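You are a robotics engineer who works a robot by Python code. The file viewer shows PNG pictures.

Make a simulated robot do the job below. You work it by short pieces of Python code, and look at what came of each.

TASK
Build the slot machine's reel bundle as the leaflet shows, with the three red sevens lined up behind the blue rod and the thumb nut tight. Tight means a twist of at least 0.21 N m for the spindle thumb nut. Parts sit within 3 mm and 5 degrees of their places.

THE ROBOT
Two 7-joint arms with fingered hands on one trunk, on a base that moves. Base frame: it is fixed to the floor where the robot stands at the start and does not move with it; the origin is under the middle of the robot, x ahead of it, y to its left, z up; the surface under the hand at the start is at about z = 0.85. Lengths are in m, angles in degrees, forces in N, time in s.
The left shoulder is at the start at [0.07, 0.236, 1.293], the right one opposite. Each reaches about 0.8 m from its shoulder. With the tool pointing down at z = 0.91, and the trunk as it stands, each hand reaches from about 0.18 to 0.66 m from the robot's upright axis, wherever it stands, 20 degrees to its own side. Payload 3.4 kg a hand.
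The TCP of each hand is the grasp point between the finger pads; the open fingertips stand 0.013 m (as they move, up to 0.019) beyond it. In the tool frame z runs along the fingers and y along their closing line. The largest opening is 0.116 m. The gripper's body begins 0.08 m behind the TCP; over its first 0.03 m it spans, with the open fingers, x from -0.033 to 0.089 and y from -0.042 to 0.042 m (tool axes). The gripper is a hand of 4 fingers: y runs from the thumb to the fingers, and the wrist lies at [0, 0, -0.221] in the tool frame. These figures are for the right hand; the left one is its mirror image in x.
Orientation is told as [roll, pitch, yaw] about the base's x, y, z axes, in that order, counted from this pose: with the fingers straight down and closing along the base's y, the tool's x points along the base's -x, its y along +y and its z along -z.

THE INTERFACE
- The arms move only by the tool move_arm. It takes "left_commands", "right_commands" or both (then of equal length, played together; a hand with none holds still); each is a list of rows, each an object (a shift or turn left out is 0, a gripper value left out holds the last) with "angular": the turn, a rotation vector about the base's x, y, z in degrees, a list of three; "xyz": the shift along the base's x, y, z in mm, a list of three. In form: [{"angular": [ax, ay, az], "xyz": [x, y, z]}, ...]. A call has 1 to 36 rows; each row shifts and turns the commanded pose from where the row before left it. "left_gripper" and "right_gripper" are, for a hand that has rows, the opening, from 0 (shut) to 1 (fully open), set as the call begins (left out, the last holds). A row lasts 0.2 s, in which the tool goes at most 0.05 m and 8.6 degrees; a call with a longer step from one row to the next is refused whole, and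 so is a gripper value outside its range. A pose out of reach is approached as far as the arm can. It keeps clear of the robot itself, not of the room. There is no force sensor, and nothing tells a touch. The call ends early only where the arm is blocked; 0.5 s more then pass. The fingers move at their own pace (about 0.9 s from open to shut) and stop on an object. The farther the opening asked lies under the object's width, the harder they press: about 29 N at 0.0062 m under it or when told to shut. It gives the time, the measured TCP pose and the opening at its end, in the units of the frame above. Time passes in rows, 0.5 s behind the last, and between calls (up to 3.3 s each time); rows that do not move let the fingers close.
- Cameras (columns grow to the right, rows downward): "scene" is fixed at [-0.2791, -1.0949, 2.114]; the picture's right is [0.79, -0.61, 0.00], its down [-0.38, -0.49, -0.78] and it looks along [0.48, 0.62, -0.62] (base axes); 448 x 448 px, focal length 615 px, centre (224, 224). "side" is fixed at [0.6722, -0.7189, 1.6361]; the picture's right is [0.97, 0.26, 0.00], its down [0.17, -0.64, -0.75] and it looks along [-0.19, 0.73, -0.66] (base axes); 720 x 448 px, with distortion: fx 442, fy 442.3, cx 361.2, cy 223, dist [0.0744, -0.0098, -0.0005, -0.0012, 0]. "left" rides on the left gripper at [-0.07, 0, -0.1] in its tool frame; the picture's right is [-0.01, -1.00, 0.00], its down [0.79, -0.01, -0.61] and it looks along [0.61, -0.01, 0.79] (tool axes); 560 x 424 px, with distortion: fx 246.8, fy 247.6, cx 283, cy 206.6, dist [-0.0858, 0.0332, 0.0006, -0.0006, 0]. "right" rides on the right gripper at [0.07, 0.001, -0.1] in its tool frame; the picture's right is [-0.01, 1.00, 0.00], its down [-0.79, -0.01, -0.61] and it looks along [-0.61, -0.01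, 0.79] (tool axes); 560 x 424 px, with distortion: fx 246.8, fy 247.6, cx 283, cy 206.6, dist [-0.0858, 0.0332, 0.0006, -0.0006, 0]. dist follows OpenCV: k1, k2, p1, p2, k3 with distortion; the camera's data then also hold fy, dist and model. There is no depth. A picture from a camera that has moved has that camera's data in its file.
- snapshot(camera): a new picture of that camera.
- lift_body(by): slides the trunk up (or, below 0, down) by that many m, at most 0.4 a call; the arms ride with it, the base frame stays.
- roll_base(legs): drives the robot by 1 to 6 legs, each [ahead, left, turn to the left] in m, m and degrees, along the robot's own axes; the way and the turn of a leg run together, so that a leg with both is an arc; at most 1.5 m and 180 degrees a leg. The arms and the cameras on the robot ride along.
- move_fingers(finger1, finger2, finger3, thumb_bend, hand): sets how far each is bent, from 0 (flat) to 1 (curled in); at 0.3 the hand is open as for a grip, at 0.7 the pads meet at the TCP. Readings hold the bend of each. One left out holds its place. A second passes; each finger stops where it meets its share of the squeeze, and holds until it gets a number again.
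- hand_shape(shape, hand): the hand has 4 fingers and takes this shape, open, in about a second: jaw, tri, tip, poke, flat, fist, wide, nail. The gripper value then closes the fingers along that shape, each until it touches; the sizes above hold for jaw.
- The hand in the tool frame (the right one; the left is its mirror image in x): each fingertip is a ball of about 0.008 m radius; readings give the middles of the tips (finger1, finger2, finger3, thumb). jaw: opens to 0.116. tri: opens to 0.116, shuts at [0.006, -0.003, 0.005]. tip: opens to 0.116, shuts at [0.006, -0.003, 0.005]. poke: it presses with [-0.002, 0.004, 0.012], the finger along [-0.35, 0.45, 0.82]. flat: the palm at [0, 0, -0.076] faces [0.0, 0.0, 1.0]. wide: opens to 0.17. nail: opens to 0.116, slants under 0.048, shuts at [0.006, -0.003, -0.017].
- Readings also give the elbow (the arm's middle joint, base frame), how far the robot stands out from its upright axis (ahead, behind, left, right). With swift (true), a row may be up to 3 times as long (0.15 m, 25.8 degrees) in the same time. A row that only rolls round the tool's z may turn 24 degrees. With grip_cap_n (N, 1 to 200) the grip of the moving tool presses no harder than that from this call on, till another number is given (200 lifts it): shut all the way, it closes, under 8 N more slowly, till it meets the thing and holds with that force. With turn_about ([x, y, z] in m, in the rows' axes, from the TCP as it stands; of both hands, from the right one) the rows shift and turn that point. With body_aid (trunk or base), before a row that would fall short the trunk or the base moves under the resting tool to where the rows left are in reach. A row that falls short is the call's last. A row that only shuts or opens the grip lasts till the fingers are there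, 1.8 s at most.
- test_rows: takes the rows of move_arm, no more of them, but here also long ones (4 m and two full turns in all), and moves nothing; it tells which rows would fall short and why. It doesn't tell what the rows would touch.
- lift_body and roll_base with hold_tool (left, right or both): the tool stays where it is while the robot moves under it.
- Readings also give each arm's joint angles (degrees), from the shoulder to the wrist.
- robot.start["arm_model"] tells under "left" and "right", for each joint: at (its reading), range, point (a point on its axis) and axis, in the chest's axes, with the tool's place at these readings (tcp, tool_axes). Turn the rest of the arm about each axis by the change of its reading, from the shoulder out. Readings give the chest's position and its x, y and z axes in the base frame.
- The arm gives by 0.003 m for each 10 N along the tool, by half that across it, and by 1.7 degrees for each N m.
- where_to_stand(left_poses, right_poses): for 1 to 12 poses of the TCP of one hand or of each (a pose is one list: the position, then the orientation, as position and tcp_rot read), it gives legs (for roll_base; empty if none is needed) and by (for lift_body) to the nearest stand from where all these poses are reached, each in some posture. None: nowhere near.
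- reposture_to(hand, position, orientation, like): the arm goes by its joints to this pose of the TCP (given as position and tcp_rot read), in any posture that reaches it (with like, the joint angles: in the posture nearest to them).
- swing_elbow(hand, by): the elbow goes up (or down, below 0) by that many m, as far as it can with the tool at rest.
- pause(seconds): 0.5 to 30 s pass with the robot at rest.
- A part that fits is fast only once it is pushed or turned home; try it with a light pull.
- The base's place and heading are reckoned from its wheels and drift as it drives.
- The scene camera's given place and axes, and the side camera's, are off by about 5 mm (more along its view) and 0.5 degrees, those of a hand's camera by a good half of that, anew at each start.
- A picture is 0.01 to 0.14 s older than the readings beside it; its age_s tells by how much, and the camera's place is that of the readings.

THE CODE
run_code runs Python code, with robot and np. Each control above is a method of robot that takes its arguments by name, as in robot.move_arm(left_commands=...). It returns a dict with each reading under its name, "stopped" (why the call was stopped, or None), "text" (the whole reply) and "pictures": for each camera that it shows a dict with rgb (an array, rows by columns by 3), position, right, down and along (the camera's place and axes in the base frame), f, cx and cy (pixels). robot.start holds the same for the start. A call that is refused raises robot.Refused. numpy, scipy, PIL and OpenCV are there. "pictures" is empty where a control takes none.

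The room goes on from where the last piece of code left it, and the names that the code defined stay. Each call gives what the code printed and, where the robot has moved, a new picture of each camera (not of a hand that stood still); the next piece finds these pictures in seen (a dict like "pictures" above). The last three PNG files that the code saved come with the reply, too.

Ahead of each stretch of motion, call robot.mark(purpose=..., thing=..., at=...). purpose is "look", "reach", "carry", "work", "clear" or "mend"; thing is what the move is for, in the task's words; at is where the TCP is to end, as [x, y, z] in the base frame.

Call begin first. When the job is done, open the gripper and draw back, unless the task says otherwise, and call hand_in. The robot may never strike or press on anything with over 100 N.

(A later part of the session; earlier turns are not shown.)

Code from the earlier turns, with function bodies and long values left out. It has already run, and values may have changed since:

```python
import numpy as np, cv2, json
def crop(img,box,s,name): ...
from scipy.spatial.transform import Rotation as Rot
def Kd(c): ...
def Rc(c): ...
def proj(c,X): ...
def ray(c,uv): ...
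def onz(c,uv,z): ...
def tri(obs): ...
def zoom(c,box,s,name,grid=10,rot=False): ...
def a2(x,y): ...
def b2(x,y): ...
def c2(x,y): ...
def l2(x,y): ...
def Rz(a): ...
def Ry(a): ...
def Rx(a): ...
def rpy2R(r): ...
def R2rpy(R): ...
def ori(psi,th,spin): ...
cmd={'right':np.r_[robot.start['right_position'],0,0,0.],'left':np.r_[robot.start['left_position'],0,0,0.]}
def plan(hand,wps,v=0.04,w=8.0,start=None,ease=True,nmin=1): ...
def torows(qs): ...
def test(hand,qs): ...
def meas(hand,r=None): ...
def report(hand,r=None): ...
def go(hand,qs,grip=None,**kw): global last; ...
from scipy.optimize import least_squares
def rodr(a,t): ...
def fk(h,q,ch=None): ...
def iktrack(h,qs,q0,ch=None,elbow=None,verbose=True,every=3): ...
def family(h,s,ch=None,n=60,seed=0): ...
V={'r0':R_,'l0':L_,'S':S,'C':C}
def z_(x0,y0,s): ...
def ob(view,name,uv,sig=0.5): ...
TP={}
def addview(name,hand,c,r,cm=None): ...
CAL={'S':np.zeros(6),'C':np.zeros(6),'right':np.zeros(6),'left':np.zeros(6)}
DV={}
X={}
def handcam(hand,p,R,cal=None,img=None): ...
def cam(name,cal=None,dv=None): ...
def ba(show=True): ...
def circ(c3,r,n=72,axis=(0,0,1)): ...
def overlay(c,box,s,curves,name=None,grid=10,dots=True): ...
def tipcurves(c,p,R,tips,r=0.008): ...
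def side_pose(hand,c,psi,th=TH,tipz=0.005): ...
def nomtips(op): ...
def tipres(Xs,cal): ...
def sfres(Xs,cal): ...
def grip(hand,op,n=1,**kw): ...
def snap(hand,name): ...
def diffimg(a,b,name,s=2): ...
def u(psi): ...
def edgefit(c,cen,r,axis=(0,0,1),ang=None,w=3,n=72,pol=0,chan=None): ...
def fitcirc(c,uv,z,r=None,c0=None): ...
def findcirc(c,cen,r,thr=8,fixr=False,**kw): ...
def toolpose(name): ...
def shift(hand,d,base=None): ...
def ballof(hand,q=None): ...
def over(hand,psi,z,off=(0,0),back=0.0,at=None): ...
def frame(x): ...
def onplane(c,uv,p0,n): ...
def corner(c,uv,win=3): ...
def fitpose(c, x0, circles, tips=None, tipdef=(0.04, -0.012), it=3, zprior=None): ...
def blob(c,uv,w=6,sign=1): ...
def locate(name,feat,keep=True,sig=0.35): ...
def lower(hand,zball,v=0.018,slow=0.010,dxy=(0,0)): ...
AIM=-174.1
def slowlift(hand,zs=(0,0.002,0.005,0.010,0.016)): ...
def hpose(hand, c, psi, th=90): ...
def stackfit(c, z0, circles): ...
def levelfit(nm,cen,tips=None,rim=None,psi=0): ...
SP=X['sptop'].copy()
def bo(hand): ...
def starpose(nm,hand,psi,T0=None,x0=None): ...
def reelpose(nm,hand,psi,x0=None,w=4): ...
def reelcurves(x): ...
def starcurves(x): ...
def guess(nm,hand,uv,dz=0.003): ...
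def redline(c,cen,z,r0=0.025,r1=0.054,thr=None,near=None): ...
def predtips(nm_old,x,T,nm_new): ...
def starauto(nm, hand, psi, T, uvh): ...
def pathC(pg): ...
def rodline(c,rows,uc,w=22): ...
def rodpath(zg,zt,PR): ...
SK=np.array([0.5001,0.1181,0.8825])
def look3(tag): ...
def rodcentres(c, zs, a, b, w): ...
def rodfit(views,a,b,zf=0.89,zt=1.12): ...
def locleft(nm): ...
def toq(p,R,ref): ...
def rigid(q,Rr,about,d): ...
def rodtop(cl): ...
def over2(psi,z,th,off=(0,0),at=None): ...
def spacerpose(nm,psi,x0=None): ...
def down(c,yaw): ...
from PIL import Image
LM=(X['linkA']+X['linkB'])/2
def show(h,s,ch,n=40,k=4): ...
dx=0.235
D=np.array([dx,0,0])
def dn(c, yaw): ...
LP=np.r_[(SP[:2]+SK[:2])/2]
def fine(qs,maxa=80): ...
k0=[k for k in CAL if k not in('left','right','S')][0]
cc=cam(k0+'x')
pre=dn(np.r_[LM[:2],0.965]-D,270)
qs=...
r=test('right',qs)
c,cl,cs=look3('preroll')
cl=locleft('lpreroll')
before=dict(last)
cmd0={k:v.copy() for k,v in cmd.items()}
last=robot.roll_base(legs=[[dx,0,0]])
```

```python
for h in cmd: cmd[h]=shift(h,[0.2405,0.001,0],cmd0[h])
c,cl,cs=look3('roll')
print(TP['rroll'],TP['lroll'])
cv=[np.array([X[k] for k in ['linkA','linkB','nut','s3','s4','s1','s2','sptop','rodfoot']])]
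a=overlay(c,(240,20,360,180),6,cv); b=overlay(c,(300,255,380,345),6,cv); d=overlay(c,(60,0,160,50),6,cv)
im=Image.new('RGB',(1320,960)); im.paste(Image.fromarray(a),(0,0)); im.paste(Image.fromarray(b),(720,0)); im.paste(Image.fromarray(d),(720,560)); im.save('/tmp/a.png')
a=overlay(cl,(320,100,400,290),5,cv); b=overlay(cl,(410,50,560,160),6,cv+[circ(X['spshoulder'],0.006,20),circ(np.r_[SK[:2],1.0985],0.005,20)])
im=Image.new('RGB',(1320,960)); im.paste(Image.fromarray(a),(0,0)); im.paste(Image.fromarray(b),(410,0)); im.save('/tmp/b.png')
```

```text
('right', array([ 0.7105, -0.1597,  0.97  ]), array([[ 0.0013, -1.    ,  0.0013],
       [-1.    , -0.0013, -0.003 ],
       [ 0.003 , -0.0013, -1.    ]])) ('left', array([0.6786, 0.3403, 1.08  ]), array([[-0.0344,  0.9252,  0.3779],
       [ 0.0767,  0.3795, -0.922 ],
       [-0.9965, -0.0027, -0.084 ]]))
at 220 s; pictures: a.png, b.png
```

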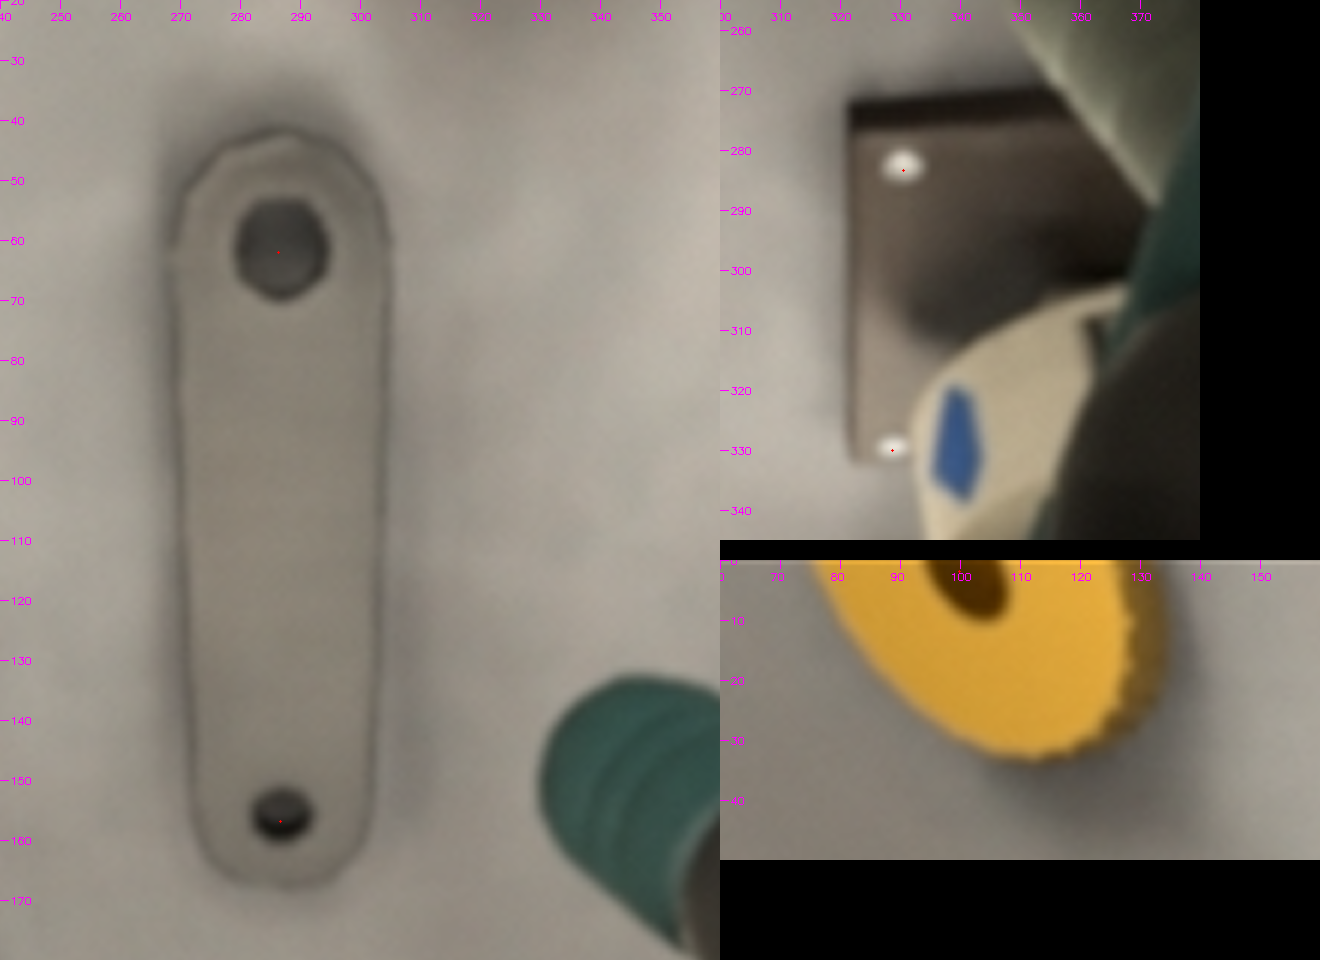

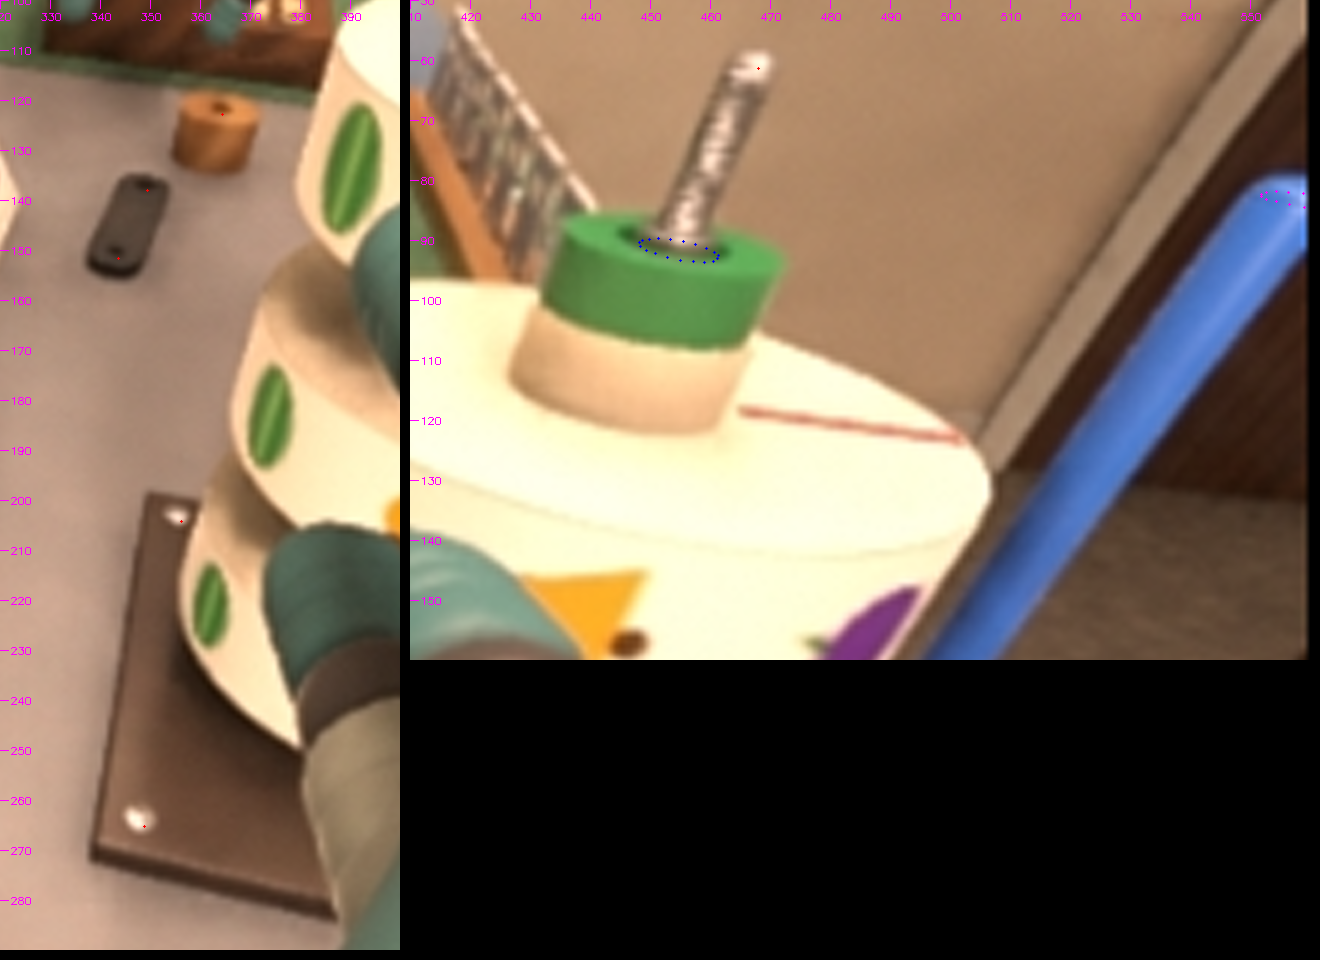

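```python
cA,rA,eA,uvA=findcirc(c,X['linkA'],0.0045,w=2.5); cB,rB,eB,uvB=findcirc(c,X['linkB'],0.006,w=2.5)
print(cA,rA,cB,rB,np.linalg.norm(cA-cB))
c=locate('rroll',{'linkA':proj(c,cA)[0],'linkB':proj(c,cB)[0],'s4':blob(c,(330,283),4),'s3':blob(c,(328,329.5),3)},keep=False)
cl=locate('lroll',{'s3':blob(cl,(348,264),4),'s4':(355.5,203.2),'linkA':(343.3,150.2),'linkB':(349.3,136.7),'rodfoot':(364,121.7),'sptop':(467.5,60.3)},keep=False)
print(toolpose('rroll')[0],cmd['right'],Rot.from_matrix(toolpose('rroll')[1]@ori(*cmd['right'][3:]).T).as_rotvec(degrees=True))
print(toolpose('lroll')[0],cmd['left'],Rot.from_matrix(toolpose('lroll')[1]@ori(*cmd['left'][3:]).T).as_rotvec(degrees=True))
print('edges',onz(c,[(269.7,80),(304.6,80),(271.3,140),(302.5,140),(286.7,41.7),(287,168)],0.857))
cN,rN,eN,uvN=findcirc(c,X['nut'],0.0158,w=3,ang=np.arange(20,160,5),chan=(1,0,-1)); print('nut',cN,rN)
def stadium(A,B,r,n=14):
    d=(B-A)/np.linalg.norm(B-A); e=np.cross([0,0,1.],d); t=np.linspace(-np.pi/2,np.pi/2,n)
    return np.r_[B+r*(np.outer(np.cos(t),d)+np.outer(np.sin(t),e)),A-r*(np.outer(np.cos(t),d)+np.outer(np.sin(t),e)),[A+(B-A)*s+sg*r*e for s in np.linspace(0.1,0.9,7) for sg in(-1,1)]]
st=stadium(X['linkA'],X['linkB'],0.014)
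a=overlay(cs,(425,305,470,370),12,[st,st-[0,0,0.008]]); b=overlay(cl,(330,128,360,162),20,[st,st-[0,0,0.008]])
V['Croll']=robot.snapshot(camera='scene')['pictures']['scene']; cc=cam('Croll')
d=overlay(cc,(272,254,312,288),15,[st,st-[0,0,0.008]])
im=Image.new('RGB',(1760,780)); im.paste(Image.fromarray(a),(0,0)); im.paste(Image.fromarray(b),(550,0)); im.paste(Image.fromarray(d),(1160,0)); im.save('/tmp/a.png')
```

```text
[ 0.7028 -0.1243  0.857 ] 0.004568673685800394 [ 0.7031 -0.2019  0.8569] 0.005956445498352085 0.07753529853361289
located rroll [0.34 0.25 0.93] [ 0.01 -0.01  0.01] res [ 0.   0.4 -0.1 -0.2  0.1  0.2 -0.1 -0.2]
located lroll [-1.1   0.39 -0.51] [0.17 0.16 0.03] res [ 0.6  0.2  0.1 -0.  -0.1  0.2 -0.3  0.2  0.   0.1 -0.2 -0.2]
[ 0.7108 -0.1594  0.971 ] [  0.7088  -0.1615   0.97     0.       0.     450.    ] [-0.1606 -0.0789  0.0819]
[0.6775 0.3407 1.0794] [  0.6786   0.3406   1.0804 -68.      85.       0.    ] [-0.0549  0.2392  0.329 ]
edges [[ 0.7169 -0.1886  0.857 ]
 [ 0.6895 -0.1886  0.857 ]
 [ 0.7172 -0.139   0.857 ]
 [ 0.6893 -0.1389  0.857 ]
 [ 0.7036 -0.2146  0.857 ]
 [ 0.703  -0.1108  0.857 ]]
nut [ 0.8254 -0.2388  0.8645] 0.01616017196987979
at 220 s; pictures: a.png
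```

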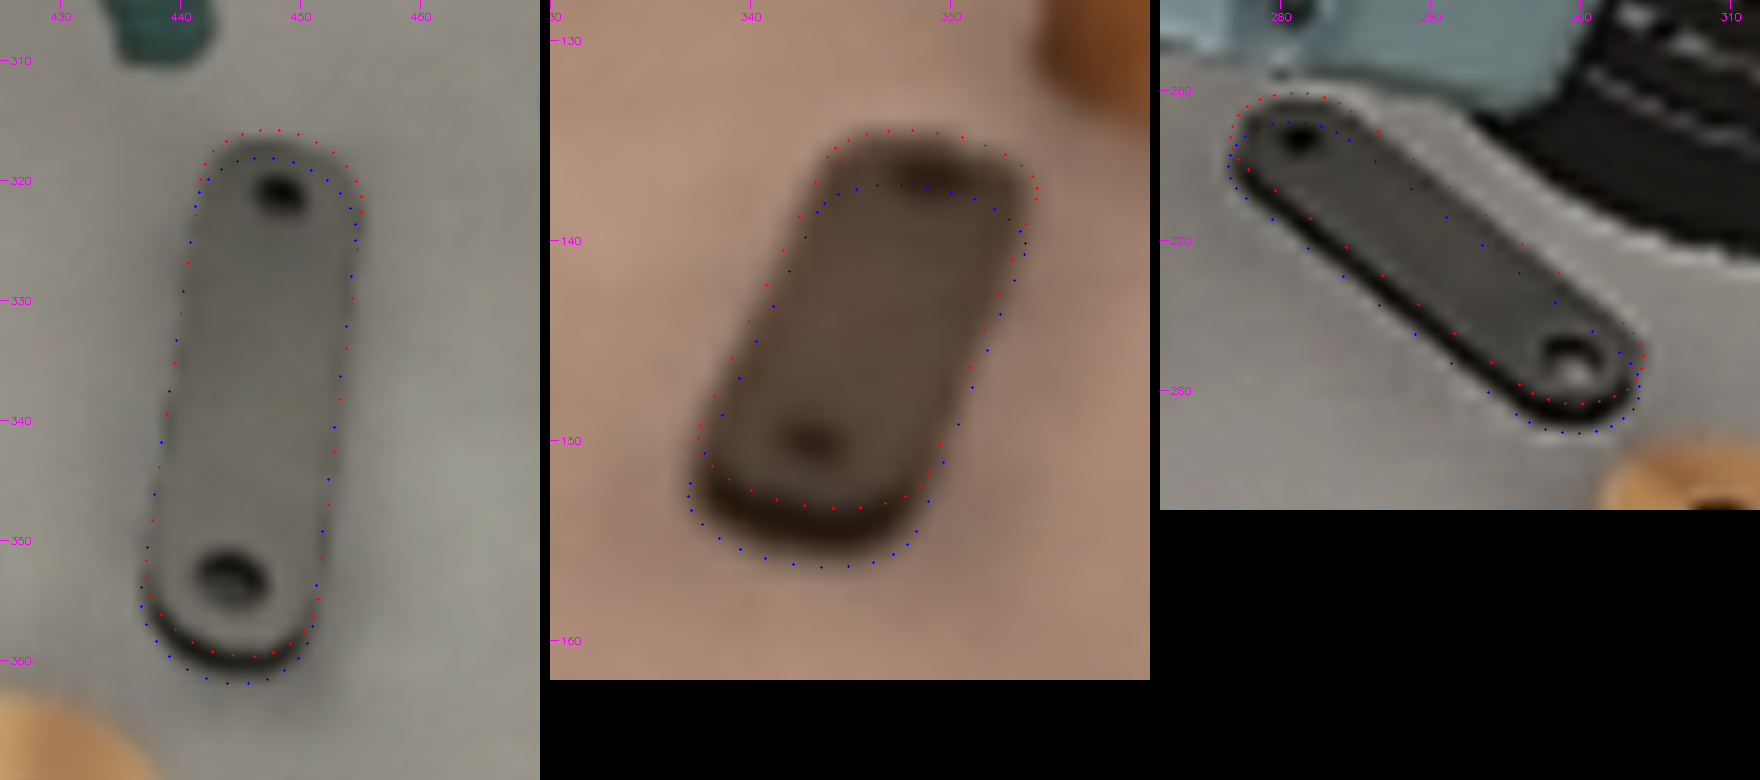

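```python
cmd['right']=np.array([0.7106,-0.1596,0.9706,270.08,0,180.])
A0=np.array([0.7032,-0.1240,0.857]); B0=np.array([0.7034,-0.2019,0.857]); LM=(A0+B0)/2
yawL=np.degrees(np.arctan2(*(B0-A0)[1::-1]))%360; print(LM,yawL)
tgt=down(np.r_[LM[:2],0.872],yawL)
qs=plan('right',[down(np.r_[LM[:2],0.91],yawL),tgt],v=0.028)
robot.mark(purpose='reach',thing='tie strap',at=[float(LM[0]),float(LM[1]),0.862])
go('right',qs,grip=0.044/0.116)
c,cl,cs=look3('lk1')
cA,rA,eA,uvA=findcirc(c,A0,0.0045,w=4); cB,rB,eB,uvB=findcirc(c,B0,0.006,w=4)
p,R=toolpose('rlk1'); print(cA,rA,cB,rB,np.linalg.norm(cA-cB)); print('in tool',(cA-p)@R,(cB-p)@R,p)
st=stadium(cA,cB,0.013)
overlay(c,(180,20,400,300),4,[st,st-[0,0,0.008],circ(cA,rA,24),circ(cB,rB,24),circ(cA-[0,0,0.008],rA,24),circ(cB-[0,0,0.008],rB,24)],'/tmp/a.png',grid=20);
```

```text
[ 0.7033 -0.1629  0.857 ] 270.14710052278554
stopped None t 222.0 | pos [ 0.7036 -0.162   0.8769] err mm [ 0.3  0.9 -0.1] rot err [-0.1  -0.   -0.05]
 open 0.0432 bend [0.55, 0.55, 0.55, 0.55] tips [[0.0191, 0.0299, 0.0049], [-0.0191, 0.0302, 0.0037], [-0.0192, -0.03, 0.0055], [0.0189, -0.0291, 0.0061]]
 joints [59.3, 39.6, -84.4, 92.4, 65.4, -77.0, -125.4] elbow [0.5079, -0.3874, 1.1813] chest [0.2433, 0.0032, 1.2943]
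[ 0.7033 -0.1235  0.857 ] 0.004114817506149016 [ 0.7036 -0.201   0.857 ] 0.005862834501746854 0.07748655610854938
in tool [-0.0393  0.0006  0.0197] [0.0382 0.0004 0.0199] [ 0.704  -0.1627  0.8768]
at 222 s; pictures: scene, right, side, a.png
```

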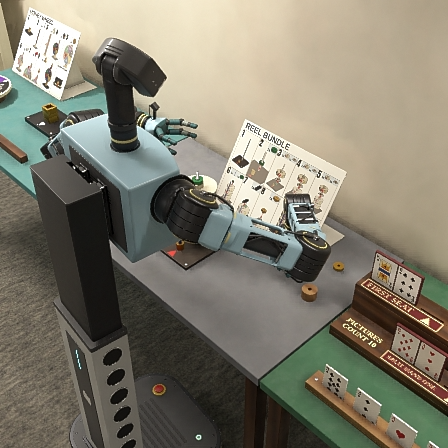

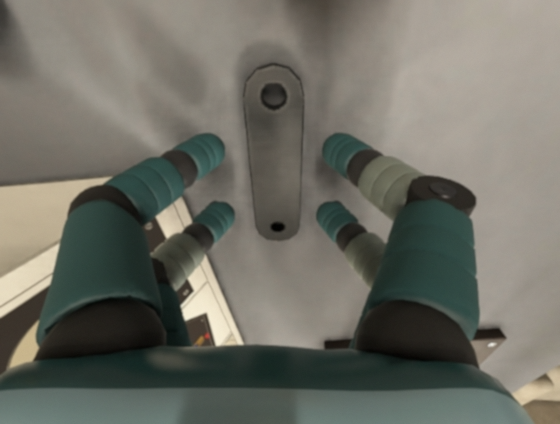

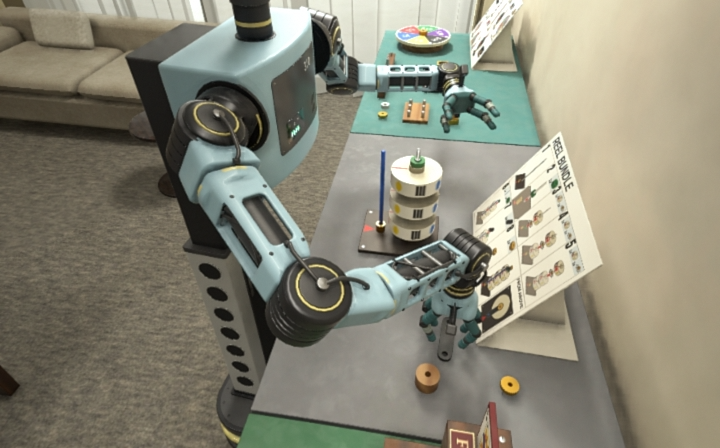

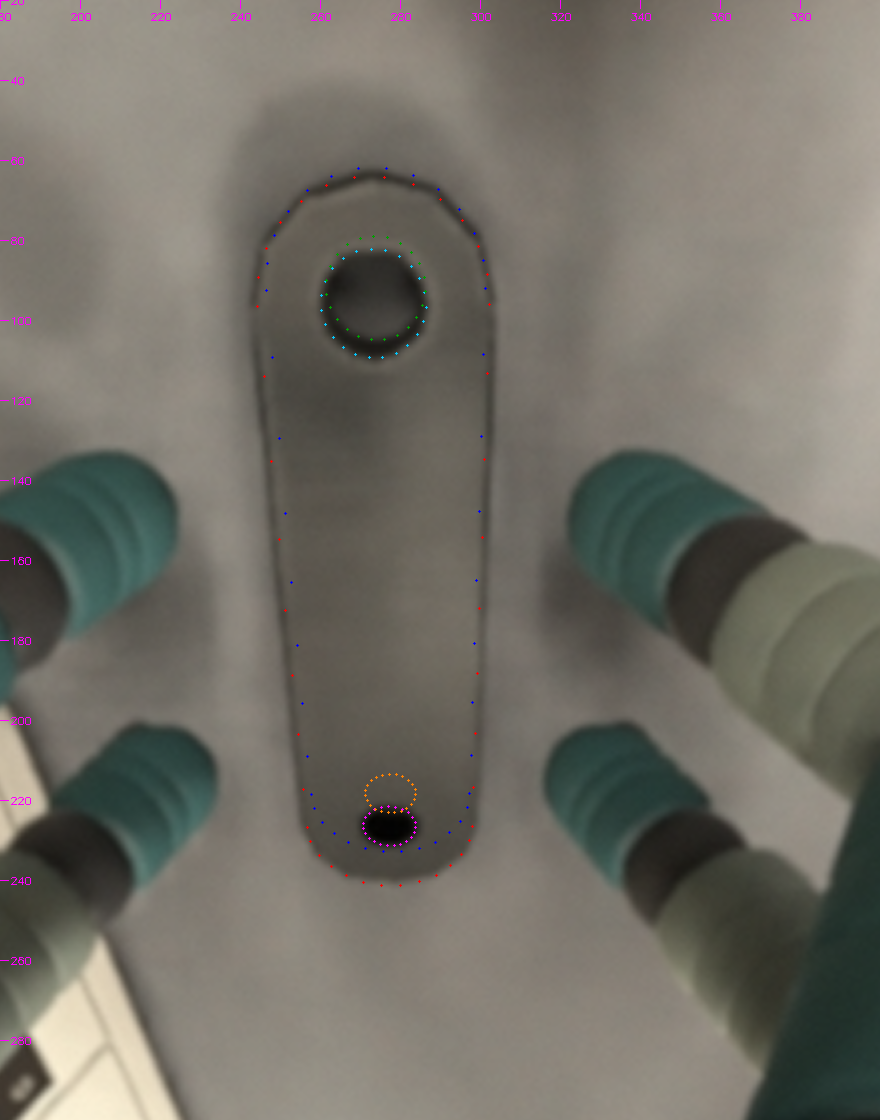

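```python
w1=shift('right',[-0.0003,0,-0.011]); w2=shift('right',[-0.0003,0,-0.0152])
go('right',np.array([cmd['right'],shift('right',[-0.0002,0,-0.006]),w1,shift('right',[-0.0003,0,-0.0138]),w2]))
c=snap('right','rlk2')
grip('right',0.016,n=2)
c=snap('right','rlk3')
robot.mark(purpose='carry',thing='tie strap',at=[float(LP[0]),float(LP[1]),1.097])
slowlift('right')
c,cl,cs=look3('lk4')
im=Image.new('RGB',(1500,900))
for i,n in enumerate(['rlk2','rlk3','rlk4']): im.paste(Image.fromarray(zoom(cam(n),(190,20,356,320),3,None,grid=20)),(500*i,0))
im.save('/tmp/a.png')
```

```text
stopped None t 223.1 | pos [ 0.7032 -0.1634  0.8637] err mm [ 0.2 -0.5  1.9] rot err [-0.1  -0.1  -0.05]
 open 0.0433 bend [0.55, 0.55, 0.55, 0.55] tips [[0.0191, 0.0299, 0.0049], [-0.0191, 0.0302, 0.0037], [-0.0192, -0.03, 0.0055], [0.0189, -0.0291, 0.0061]]
 joints [58.2, 38.5, -84.9, 90.1, 64.5, -75.4, -126.1] elbow [0.5106, -0.3808, 1.1758] chest [0.2421, 0.002, 1.2944]
stopped None t 224.2 | pos [ 0.7033 -0.1613  0.8669] err mm [0.3 1.6 5.1] rot err [-0.1  -0.3  -0.35]
 open 0.0208 bend [0.67, 0.67, 0.68, 0.64] tips [[0.0189, 0.0145, 0.0014], [-0.0185, 0.0126, 0.0017], [-0.0187, -0.0117, 0.0016], [0.0178, -0.0122, 0.0005]]
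 joints [58.3, 38.7, -84.8, 90.5, 64.6, -75.5, -125.9] elbow [0.5101, -0.3835, 1.175] chest [0.2416, 0.0033, 1.2927]
stopped None t 225.6 | pos [ 0.7032 -0.1624  0.8776] err mm [ 0.2  0.5 -0.2] rot err [ 0.   -0.2  -0.25]
 open 0.0198 bend [0.67, 0.67, 0.68, 0.64] tips [[0.0177, 0.0139, 0.0029], [-0.0185, 0.0126, 0.0017], [-0.0187, -0.0117, 0.0016], [0.0191, -0.012, 0.002]]
 joints [59.1, 39.6, -84.2, 92.5, 65.2, -77.1, -125.4] elbow [0.5036, -0.3892, 1.1784] chest [0.2442, 0.0013, 1.2925]
at 226 s; pictures: scene, right, side, a.png
```

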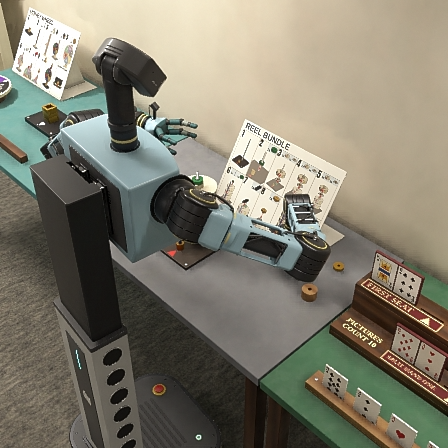

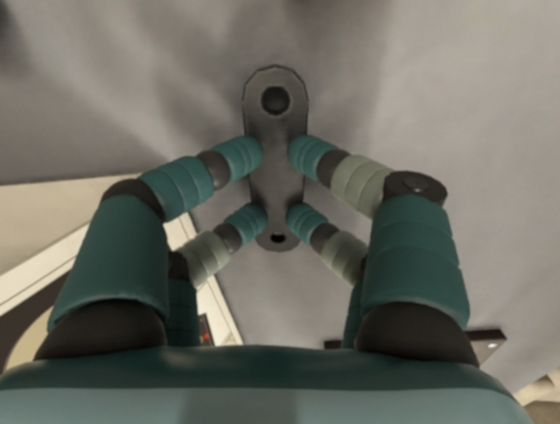

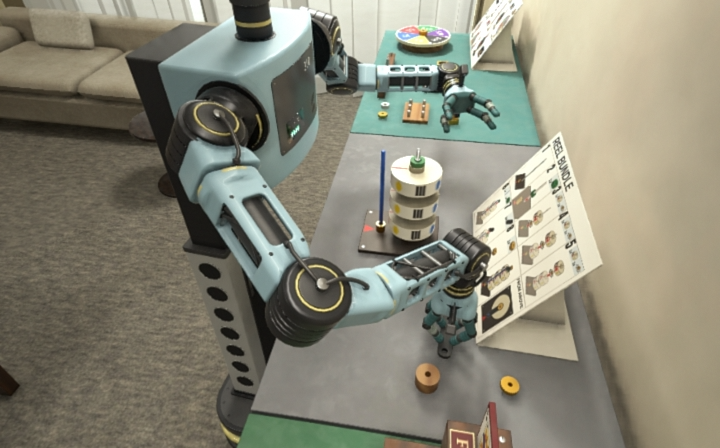

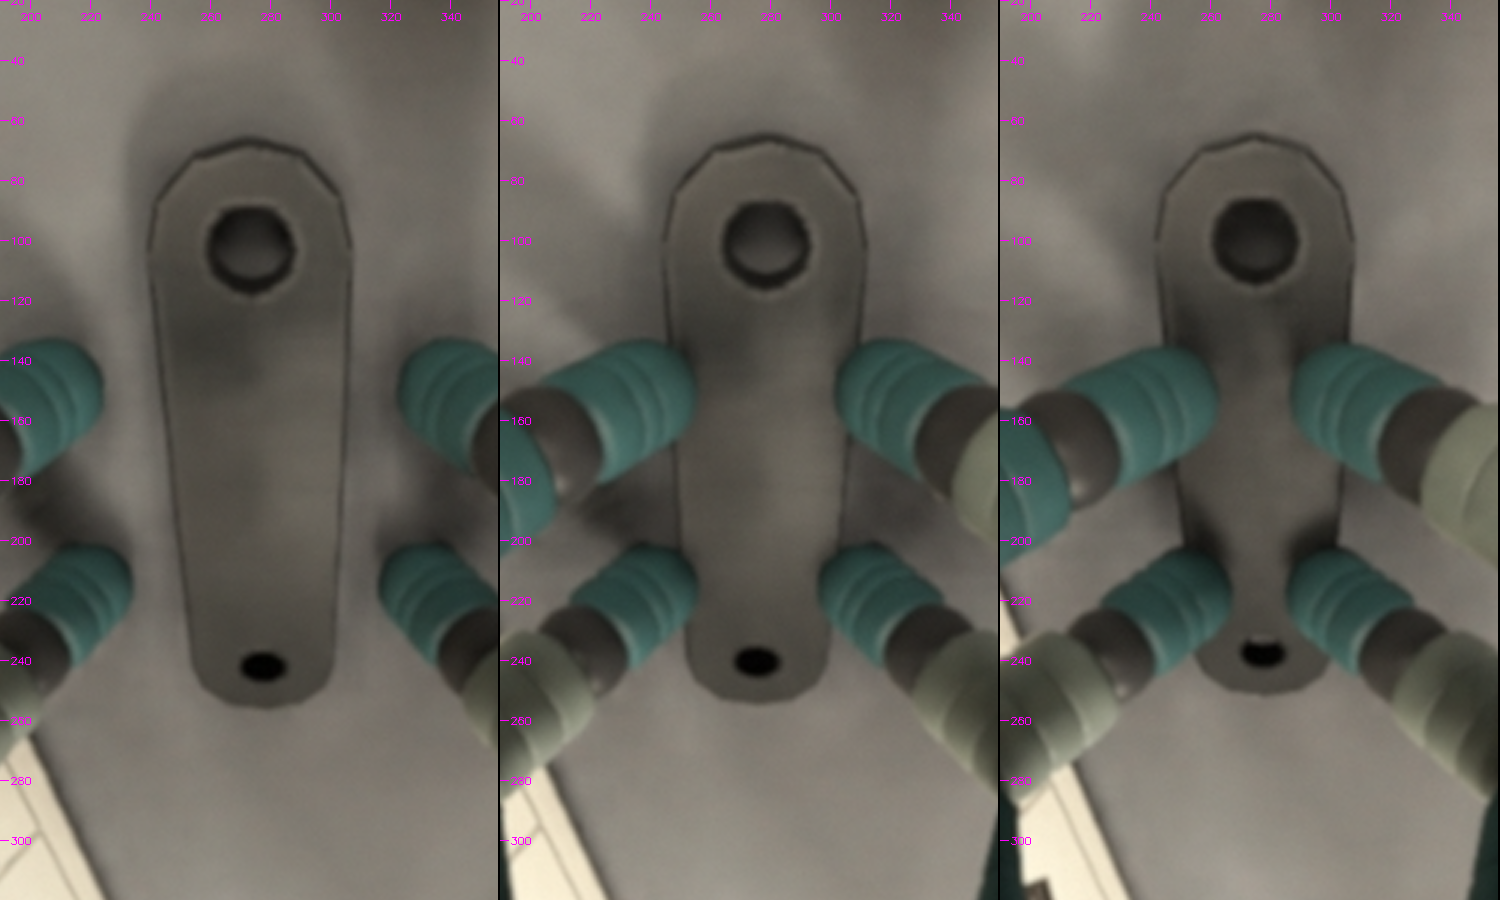

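```python
def linkpose(nm,guessz=0.008,A=None,B=None,L=0.078,verbose=True):
    # strap pose in the tool frame from its two holes and its outline: x,y,z of the middle of its top face, yaw, pitch
    c=cam(nm); p,R=toolpose(nm)
    def fr(x):
        Rl=R@Rot.from_euler('zy',[x[3],x[4]],degrees=True).as_matrix(); return p+R@x[:3],Rl
    x=np.array([0,0,guessz,0,0.]) if A is None else A.copy()
    for it in range(4):
        m,Rl=fr(x); n=-Rl[:,2]; E=[]
        for sx,r,w in ((-1,0.0042,4 if it==0 else 2),(1,0.0059,4 if it==0 else 2)):
            uv,s=edgefit(c,m+sx*L/2*Rl[:,0],r,axis=n,w=w,n=36,pol=1); E.append(uv[s>15])
        def res(y):
            m,Rl=fr(y[:5]); out=[]
            for sx,uv,r in zip((-1,1),E,y[5:]):
                q=m+sx*L/2*Rl[:,0]; out.append((np.linalg.norm(onplane(c,uv,q,Rl[:,2])-q,axis=1)-r)/0.00015)
            return np.r_[np.concatenate(out),y[4]/1.0,(y[5]-0.0042)/0.0003,(y[6]-0.0059)/0.0002]
        s=least_squares(res,np.r_[x,0.0042,0.0059],x_scale=[1e-3]*3+[1,1,1e-3,1e-3],loss='soft_l1'); x=s.x[:5]
    m,Rl=fr(x)
    if verbose: print(nm,'in tool mm',np.round(x[:3]*1000,2),'yaw,pitch',np.round(x[3:],2),'r',np.round(s.x[5:]*1000,2),'world',m,'n',[len(e) for e in E],'res',np.median(np.abs(s.fun)).round(2))
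    return x,m,Rl
for n,g in (('rlk1',0.02),('rlk2',0.006),('rlk3',0.009),('rlk4',0.011)): x,m,Rl=linkpose(n,g)
c=cam('rlk4'); st=stadium(m-0.039*Rl[:,0],m+0.039*Rl[:,0],0.013)
a=overlay(c,(210,50,340,270),4,[st,st-[0,0,0.008]],grid=20)
b=overlay(cam('Slk4'),(415,305,485,370),12,[st,stadium(A0,B0,0.013)]); d=overlay(cam('llk4'),(325,110,375,165),14,[st,stadium(A0,B0,0.013)])
im=Image.new('RGB',(2080,880)); im.paste(Image.fromarray(a),(0,0)); im.paste(Image.fromarray(b),(525,0)); im.paste(Image.fromarray(d),(1370,0)); im.save('/tmp/a.png')
```

```text
rlk1 in tool mm [ 1.24  0.67 14.62] yaw,pitch [0.03 4.69] r [4.22 5.5 ] world [ 0.7033 -0.164   0.8622] n [36, 36] res 0.33
rlk2 in tool mm [1.52 1.13 1.36] yaw,pitch [0.03 3.93] r [4.25 5.5 ] world [ 0.7025 -0.1645  0.8614] n [36, 36] res 0.28
rlk3 in tool mm [1.78 1.47 2.54] yaw,pitch [2.34 3.79] r [4.25 5.54] world [ 0.7022 -0.1636  0.8622] n [36, 36] res 0.34
Traceback (most recent call last):
  File "code95", line 16, in linkpose
    s=least_squares(res,np.r_[x,0.0042,0.0059],x_scale=[1e-3]*3+[1,1,1e-3,1e-3],loss='soft_l1'); x=s.x[:5]
  File "code95", line 14, in res
    q=m+sx*L/2*Rl[:,0]; out.append((np.linalg.norm(onplane(c,uv,q,Rl[:,2])-q,axis=1)-r)/0.00015)
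                                                   ~~~~~~~^^^^^^^^^^^^^^^^
  File "code28", line 5, in onplane
    v=ray(c,uv); t=((p0-c['position'])@n)/(v@n); return c['position']+v*t[:,None]
  File "code2", line 16, in ray
    n=cv2.undistortPointsIter(uv.reshape(-1,1,2),K,d,None,None,(cv2.TERM_CRITERIA_COUNT|cv2.TERM_CRITERIA_EPS,50,1e-10)).reshape(-1,2)
      ~~~~~~~~~~~~~~~~~~~~~~~^^^^^^^^^^^^^^^^^^^^^^^^^^^^^^^^^^^^^^^^^^^^^^^^^^^^^^^^^^^^^^^^^^^^^^^^^^^^^^^^^^^^^^^^^^^
cv2.error: OpenCV(4.12.0) /io/opencv/modules/calib3d/src/undistort.dispatch.cpp:347: error: (-215:Assertion failed) CV_IS_MAT(_src) && CV_IS_MAT(_dst) && (_src->rows == 1 || _src->cols == 1) && (_dst->rows == 1 || _dst->cols == 1) && _src->cols + _src->rows - 1 == _dst->rows + _dst->cols - 1 && (CV_MAT_TYPE(_src->type) == CV_32FC2 || CV_MAT_TYPE(_src->type) == CV_64FC2) && (CV_MAT_TYPE(_dst->type) == CV_32FC2 || CV_MAT_TYPE(_dst->type) == CV_64FC2) in function 'cvUndistortPointsInternal'
at 226 s; pictures: none, as the robot has not moved
```

```python
def linkpose(nm,guessz=0.008,A=None,L=0.078,rr=(0.0043,0.0058),sr=0.002,sp=0.05,verbose=True):
    c=cam(nm); p,R=toolpose(nm)
    def fr(x):
        Rl=R@Rot.from_euler('zy',[x[3],x[4]],degrees=True).as_matrix(); return p+R@x[:3],Rl
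    x=np.array([0,0.0008,guessz,0,0.]) if A is None else A.copy(); rs=np.array(rr)
    for it in range(4):
        m,Rl=fr(x); n=-Rl[:,2]; E=[]
        for sx,r in zip((-1,1),rs):
            uv,s=edgefit(c,m+sx*L/2*Rl[:,0],r,axis=n,w=5 if it==0 else 2,n=36,pol=1); E.append(uv[s>15])
        def res(y):
            m,Rl=fr(y[:5]); out=[]
            for sx,uv,r in zip((-1,1),E,y[5:]):
                q=m+sx*L/2*Rl[:,0]; out.append((np.linalg.norm(onplane(c,uv,q,Rl[:,2])-q,axis=1)-r)/0.00015)
            return np.r_[np.concatenate(out),y[4]/sp,(y[5]-rr[0])/sr,(y[6]-rr[1])/sr]
        s=least_squares(res,np.r_[x,rs],x_scale=[1e-3]*3+[1,1,1e-3,1e-3],loss='soft_l1'); x=s.x[:5]; rs=s.x[5:]
    m,Rl=fr(x)
    if verbose: print(nm,'in tool mm',np.round(x[:3]*1000,2),'yaw,pitch',np.round(x[3:],2),'r',np.round(s.x[5:]*1000,2),'world',m,'n',[len(e) for e in E],'res',np.median(np.abs(s.fun)).round(2))
    return x,m,Rl
for n,g in (('rlk1',0.02),('rlk2',0.006),('rlk3',0.008),('rlk4',0.009)): x,m,Rl=linkpose(n,g); print(toolpose(n)[0])
c=cam('rlk4'); st=stadium(m-0.039*Rl[:,0],m+0.039*Rl[:,0],0.013)
a=overlay(c,(210,50,340,270),4,[st,st-[0,0,0.008]],grid=20)
b=overlay(cam('Slk4'),(415,305,485,370),12,[st,stadium(A0,B0,0.013)]); d=overlay(cam('llk4'),(325,110,375,165),14,[st,stadium(A0,B0,0.013)])
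im=Image.new('RGB',(2080,880)); im.paste(Image.fromarray(a),(0,0)); im.paste(Image.fromarray(b),(525,0)); im.paste(Image.fromarray(d),(1370,0)); im.save('/tmp/a.png')
```

```text
rlk1 in tool mm [-0.89  0.44 20.34] yaw,pitch [-0.16  0.01] r [4.15 5.89] world [ 0.7035 -0.1619  0.8564] n [36, 36] res 0.66
[ 0.704  -0.1627  0.8768]
rlk2 in tool mm [-0.43  0.93  6.04] yaw,pitch [-0.11  0.01] r [4.16 5.85] world [ 0.7027 -0.1625  0.8567] n [36, 36] res 0.63
[ 0.7036 -0.1629  0.8628]
rlk3 in tool mm [-0.04  1.34  7.01] yaw,pitch [2.33 0.01] r [4.17 5.89] world [ 0.7023 -0.1618  0.8577] n [36, 36] res 0.58
[ 0.7036 -0.1618  0.8647]
rlk4 in tool mm [-0.09  1.17  9.39] yaw,pitch [0.32 0.01] r [4.06 5.86] world [ 0.7023 -0.1626  0.8676] n [36, 36] res 0.8
[ 0.7035 -0.1627  0.877 ]
at 226 s; pictures: none, as the robot has not moved
```

```python
im=Image.new('RGB',(1400,880)); im.paste(Image.fromarray(a),(0,0)); im.paste(Image.fromarray(b),(525,0)); im.save('/tmp/a1.png')
im=Image.new('RGB',(1420,780)); im.paste(Image.fromarray(zoom(cam('llk4'),(325,95,380,160),12,None)),(0,0)); im.paste(Image.fromarray(zoom(cam('llk1'),(325,95,380,160),12,None)),(700,0)); im.save('/tmp/a2.png')
print(last['text'])
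```

```text
clock: 225.6
left_position: [0.6776, 0.3405, 1.0791]
left_tcp_rot: [-2.7, -85.0, -64.7]
left_opening: 0.1036
left_shape: jaw
left_bend: [0.34, 0.34, 0.34, 0.34]
left_fingertips: [[-0.0194, 0.0603, 0.0042], [0.0193, 0.0593, 0.0047], [0.0191, -0.06, 0.0046], [-0.0184, -0.0601, 0.005]]
left_joint angles: [-10.9, 48.3, 17.9, 86.7, 134.0, -82.2, 1.3]
left_elbow: [0.3032, 0.447, 1.1157]
right_position: [0.7032, -0.1624, 0.8776]
right_tcp_rot: [-0.2, 0.0, 89.9]
right_opening: 0.0198
right_shape: jaw
right_bend: [0.67, 0.67, 0.68, 0.64]
right_fingertips: [[0.0177, 0.0139, 0.0029], [-0.0185, 0.0126, 0.0017], [-0.0187, -0.0117, 0.0016], [0.0191, -0.012, 0.002]]
right_joint angles: [59.1, 39.6, -84.2, 92.5, 65.2, -77.1, -125.4]
right_elbow: [0.5036, -0.3892, 1.1784]
right joints allow a turn about the tool's z of: [340.0, -50.0]
trunk travel left (down, up): [-0.8, 0.14]
robot x, y, heading: [0.2387, 0.0001, 0.1]
stands out: [0.517, 0.263, 0.592, 0.455]
chest position: [0.2442, 0.0013, 1.2925]
chest axes: [[1.0, 0.002, -0.0023], [-0.002, 1.0, -0.0008], [0.0023, 0.0008, 1.0]]
at 226 s; pictures: a1.png, a2.png
```

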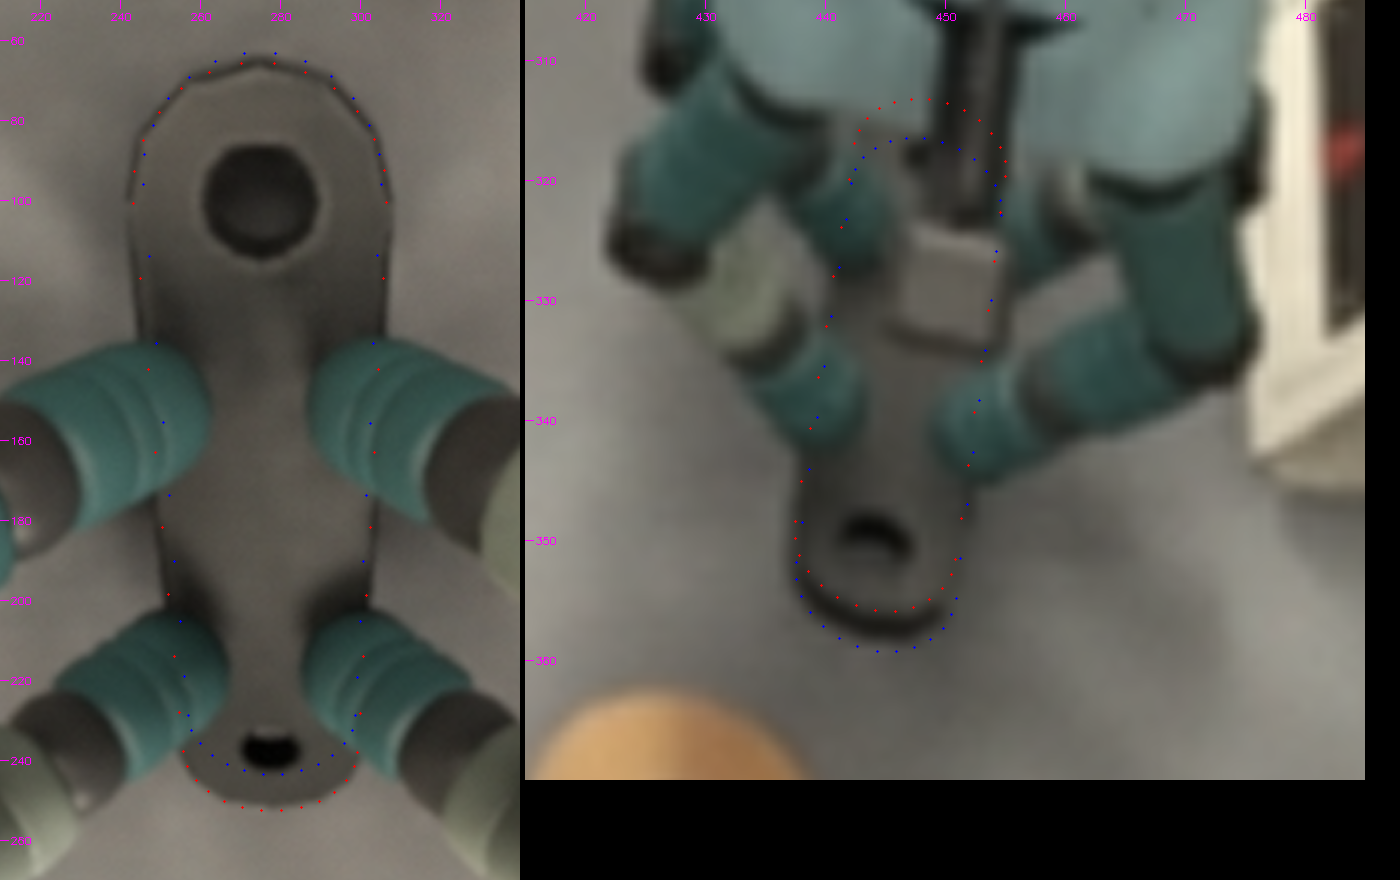

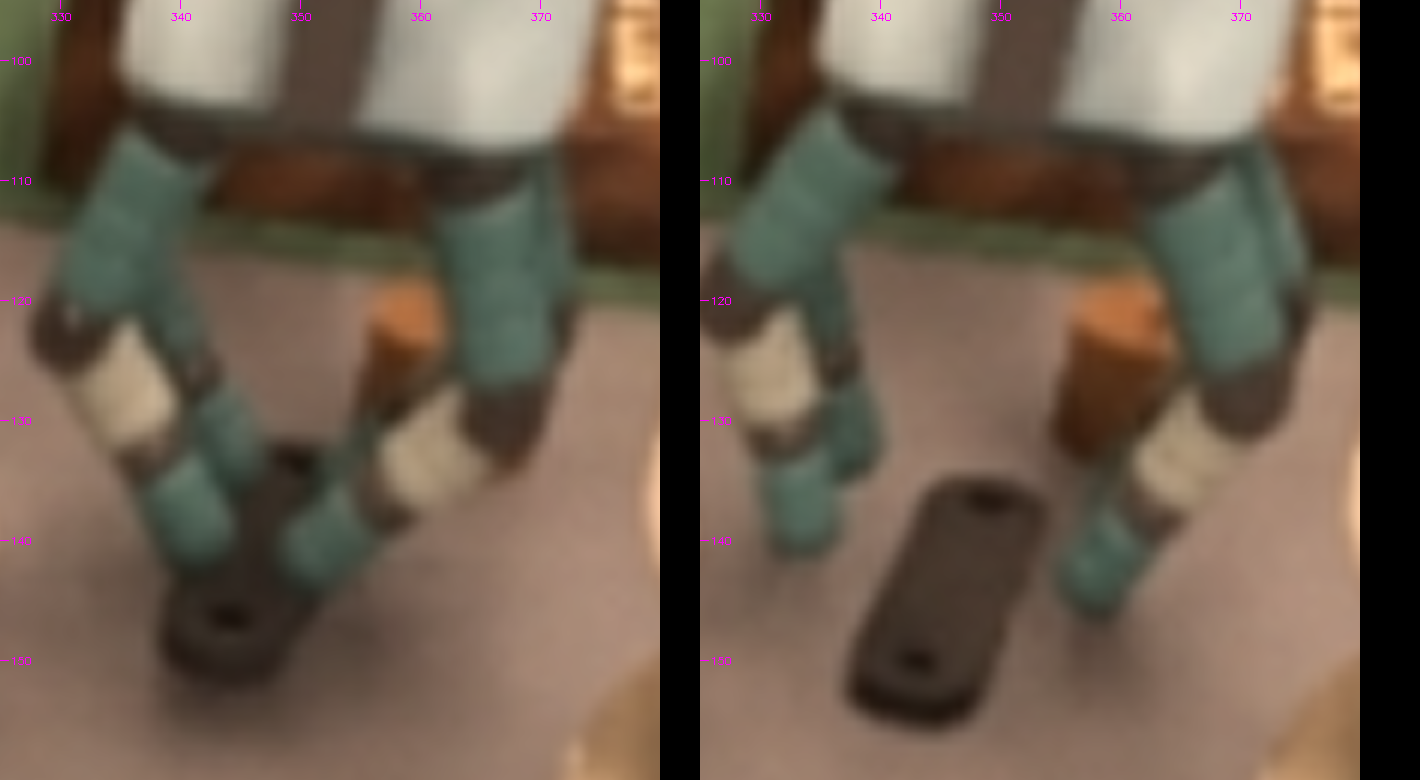

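```python
c=snap('right','rlk5'); x5,m,Rl=linkpose('rlk5',0.0094)
def linkgoal(x,ztop,dxy=(0,0),dyaw=0):
    yaw=np.degrees(np.arctan2(*(SK[:2]-SP[:2])[::-1]))%360+x[3]+dyaw     # tool z points down: a turn about it counts the other way
    R=ori(yaw,0,180); mid=np.r_[SP[:2]+0.039*u(yaw-x[3])[:2]+dxy,ztop]
    return np.r_[mid-R@x[:3],yaw,0,180]
g=linkgoal(x5,1.1105+0.008+0.010); print(g)
qs=plan('right',[shift('right',[-0.004,0.002,0.04]),np.r_[0.655,-0.10,1.07,250,0,180],np.r_[0.585,0.02,1.150,210,0,180],np.r_[g[:2]+[0.004,-0.012],1.150,g[3]+2,0,180],g],v=0.026,w=6.5)
r=test('right',qs)
if 'short' not in r['text'] and abs(x5[2]-0.0094)<0.0006:
    robot.mark(purpose='carry',thing='tie strap',at=[float(v) for v in g[:3]])
    go('right',qs)
    c,cl,cs=look3('lk6'); x6,m,Rl=linkpose('rlk6',A=x5)
```

```text
rlk5 in tool mm [-0.08  1.18  9.36] yaw,pitch [0.3  0.01] r [4.05 5.86] world [ 0.7023 -0.1627  0.8677] n [36, 36] res 0.75
[  0.5393   0.1208   1.1379 186.0319   0.     180.    ]
21 rows: every row is in reach
right fingertips at the last pose, as now bent (base frame): [[0.519, 0.134, 1.135], [0.557, 0.137, 1.136], [0.56, 0.112, 1.136], [0.522, 0.108, 1.136]]
stopped None t 230.4 | pos [0.541  0.1227 1.1377] err mm [ 1.7  1.9 -0.2] rot err [-0.1  -0.01 -0.03]
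 open 0.0196 bend [0.67, 0.67, 0.68, 0.64] tips [[0.0181, 0.0136, 0.0027], [-0.0185, 0.0126, 0.0017], [-0.0187, -0.0117, 0.0016], [0.0179, -0.0119, 0.002]]
 joints [95.6, -5.6, -81.9, 96.9, 96.3, -96.8, 7.4] elbow [0.5796, -0.1763, 1.3223] chest [0.2438, 0.0039, 1.2911]
rlk6 in tool mm [0.18 0.93 8.74] yaw,pitch [-0.16  0.01] r [3.73 6.21] world [0.5397 0.1227 1.1288] n [36, 30] res 0.8
at 230 s; pictures: scene, right, side
```

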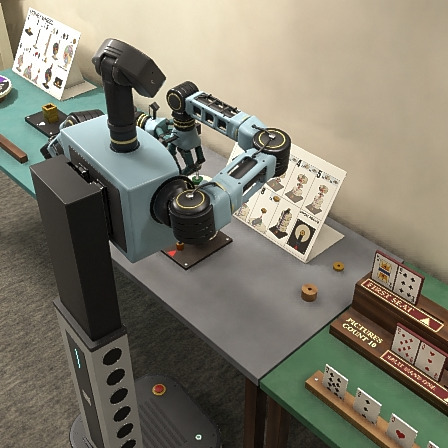

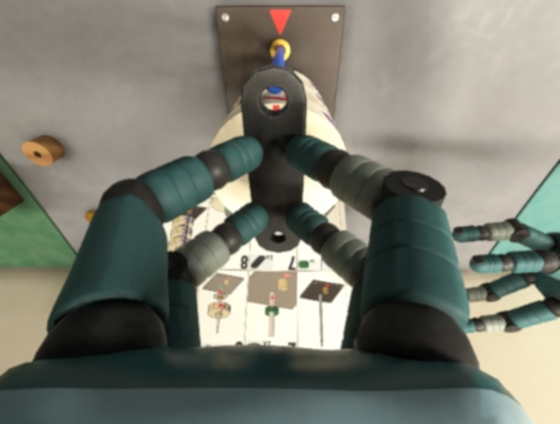

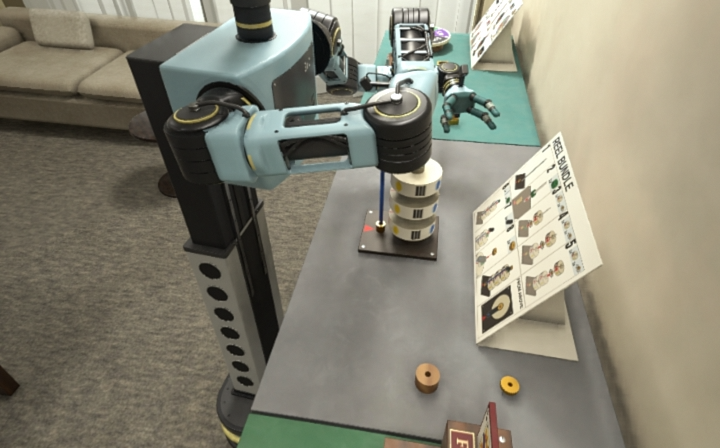

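```python
c=cam('rlk6')
def locright(nm,keys=('s1','s2')):
    c=cam(nm); f={k:blob(c,proj(c,X[k])[0],4) for k in keys}; return locate(nm,f,keep=False,sig=0.3)
c=locright('rlk6'); p,R=toolpose('rlk6'); print(p,cmd['right'][:3])
m=p+R@x5[:3]; Rl=R@Rot.from_euler('z',x5[3],degrees=True).as_matrix(); hA=m-0.039*Rl[:,0]; hB=m+0.039*Rl[:,0]; print('A',hA,hA[:2]-SP[:2],'B',hB,hB[:2]-SK[:2])
st=stadium(hA,hB,0.013)
RT=np.r_[SK[:2],1.0985]
a=overlay(c,(205,0,355,270),4,[np.r_[st,circ(hA,0.0042,24),circ(hB,0.0059,24)],circ(np.r_[SP[:2],1.057],0.0584,120),np.r_[circ(RT,0.005,24),circ(X['socket'],0.0105,24),[X['s1'],X['s2']]]],grid=20)
cl=cam('llk6'); DV['llk6']=np.zeros(6); TP['llk6']=('left',)+toolpose('lroll'); cl=cam('llk6')
b=overlay(cl,(430,10,560,120),7,[np.r_[st,circ(hA,0.0042,24),circ(hB,0.0059,24)],st-[0,0,0.008],np.r_[circ(RT,0.005,24),circ(X['sptop'],0.004,16),circ(np.r_[SP[:2],1.0837],0.014,40)]])
im=Image.new('RGB',(1520,1080)); im.paste(Image.fromarray(a),(0,0)); im.paste(Image.fromarray(b),(605,0)); im.save('/tmp/a.png')
```

```text
located rlk6 [-0.66 -0.14  0.78] [-0.01  0.07 -0.03] res [-0.4 -0.1  0.4  0.1]
[0.5393 0.1216 1.1383] [0.5393 0.1208 1.1379]
A [0.5781 0.1267 1.1289] [0.     0.0007] B [0.5005 0.1189 1.1291] [0.0004 0.0008]
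at 230 s; pictures: a.png
```

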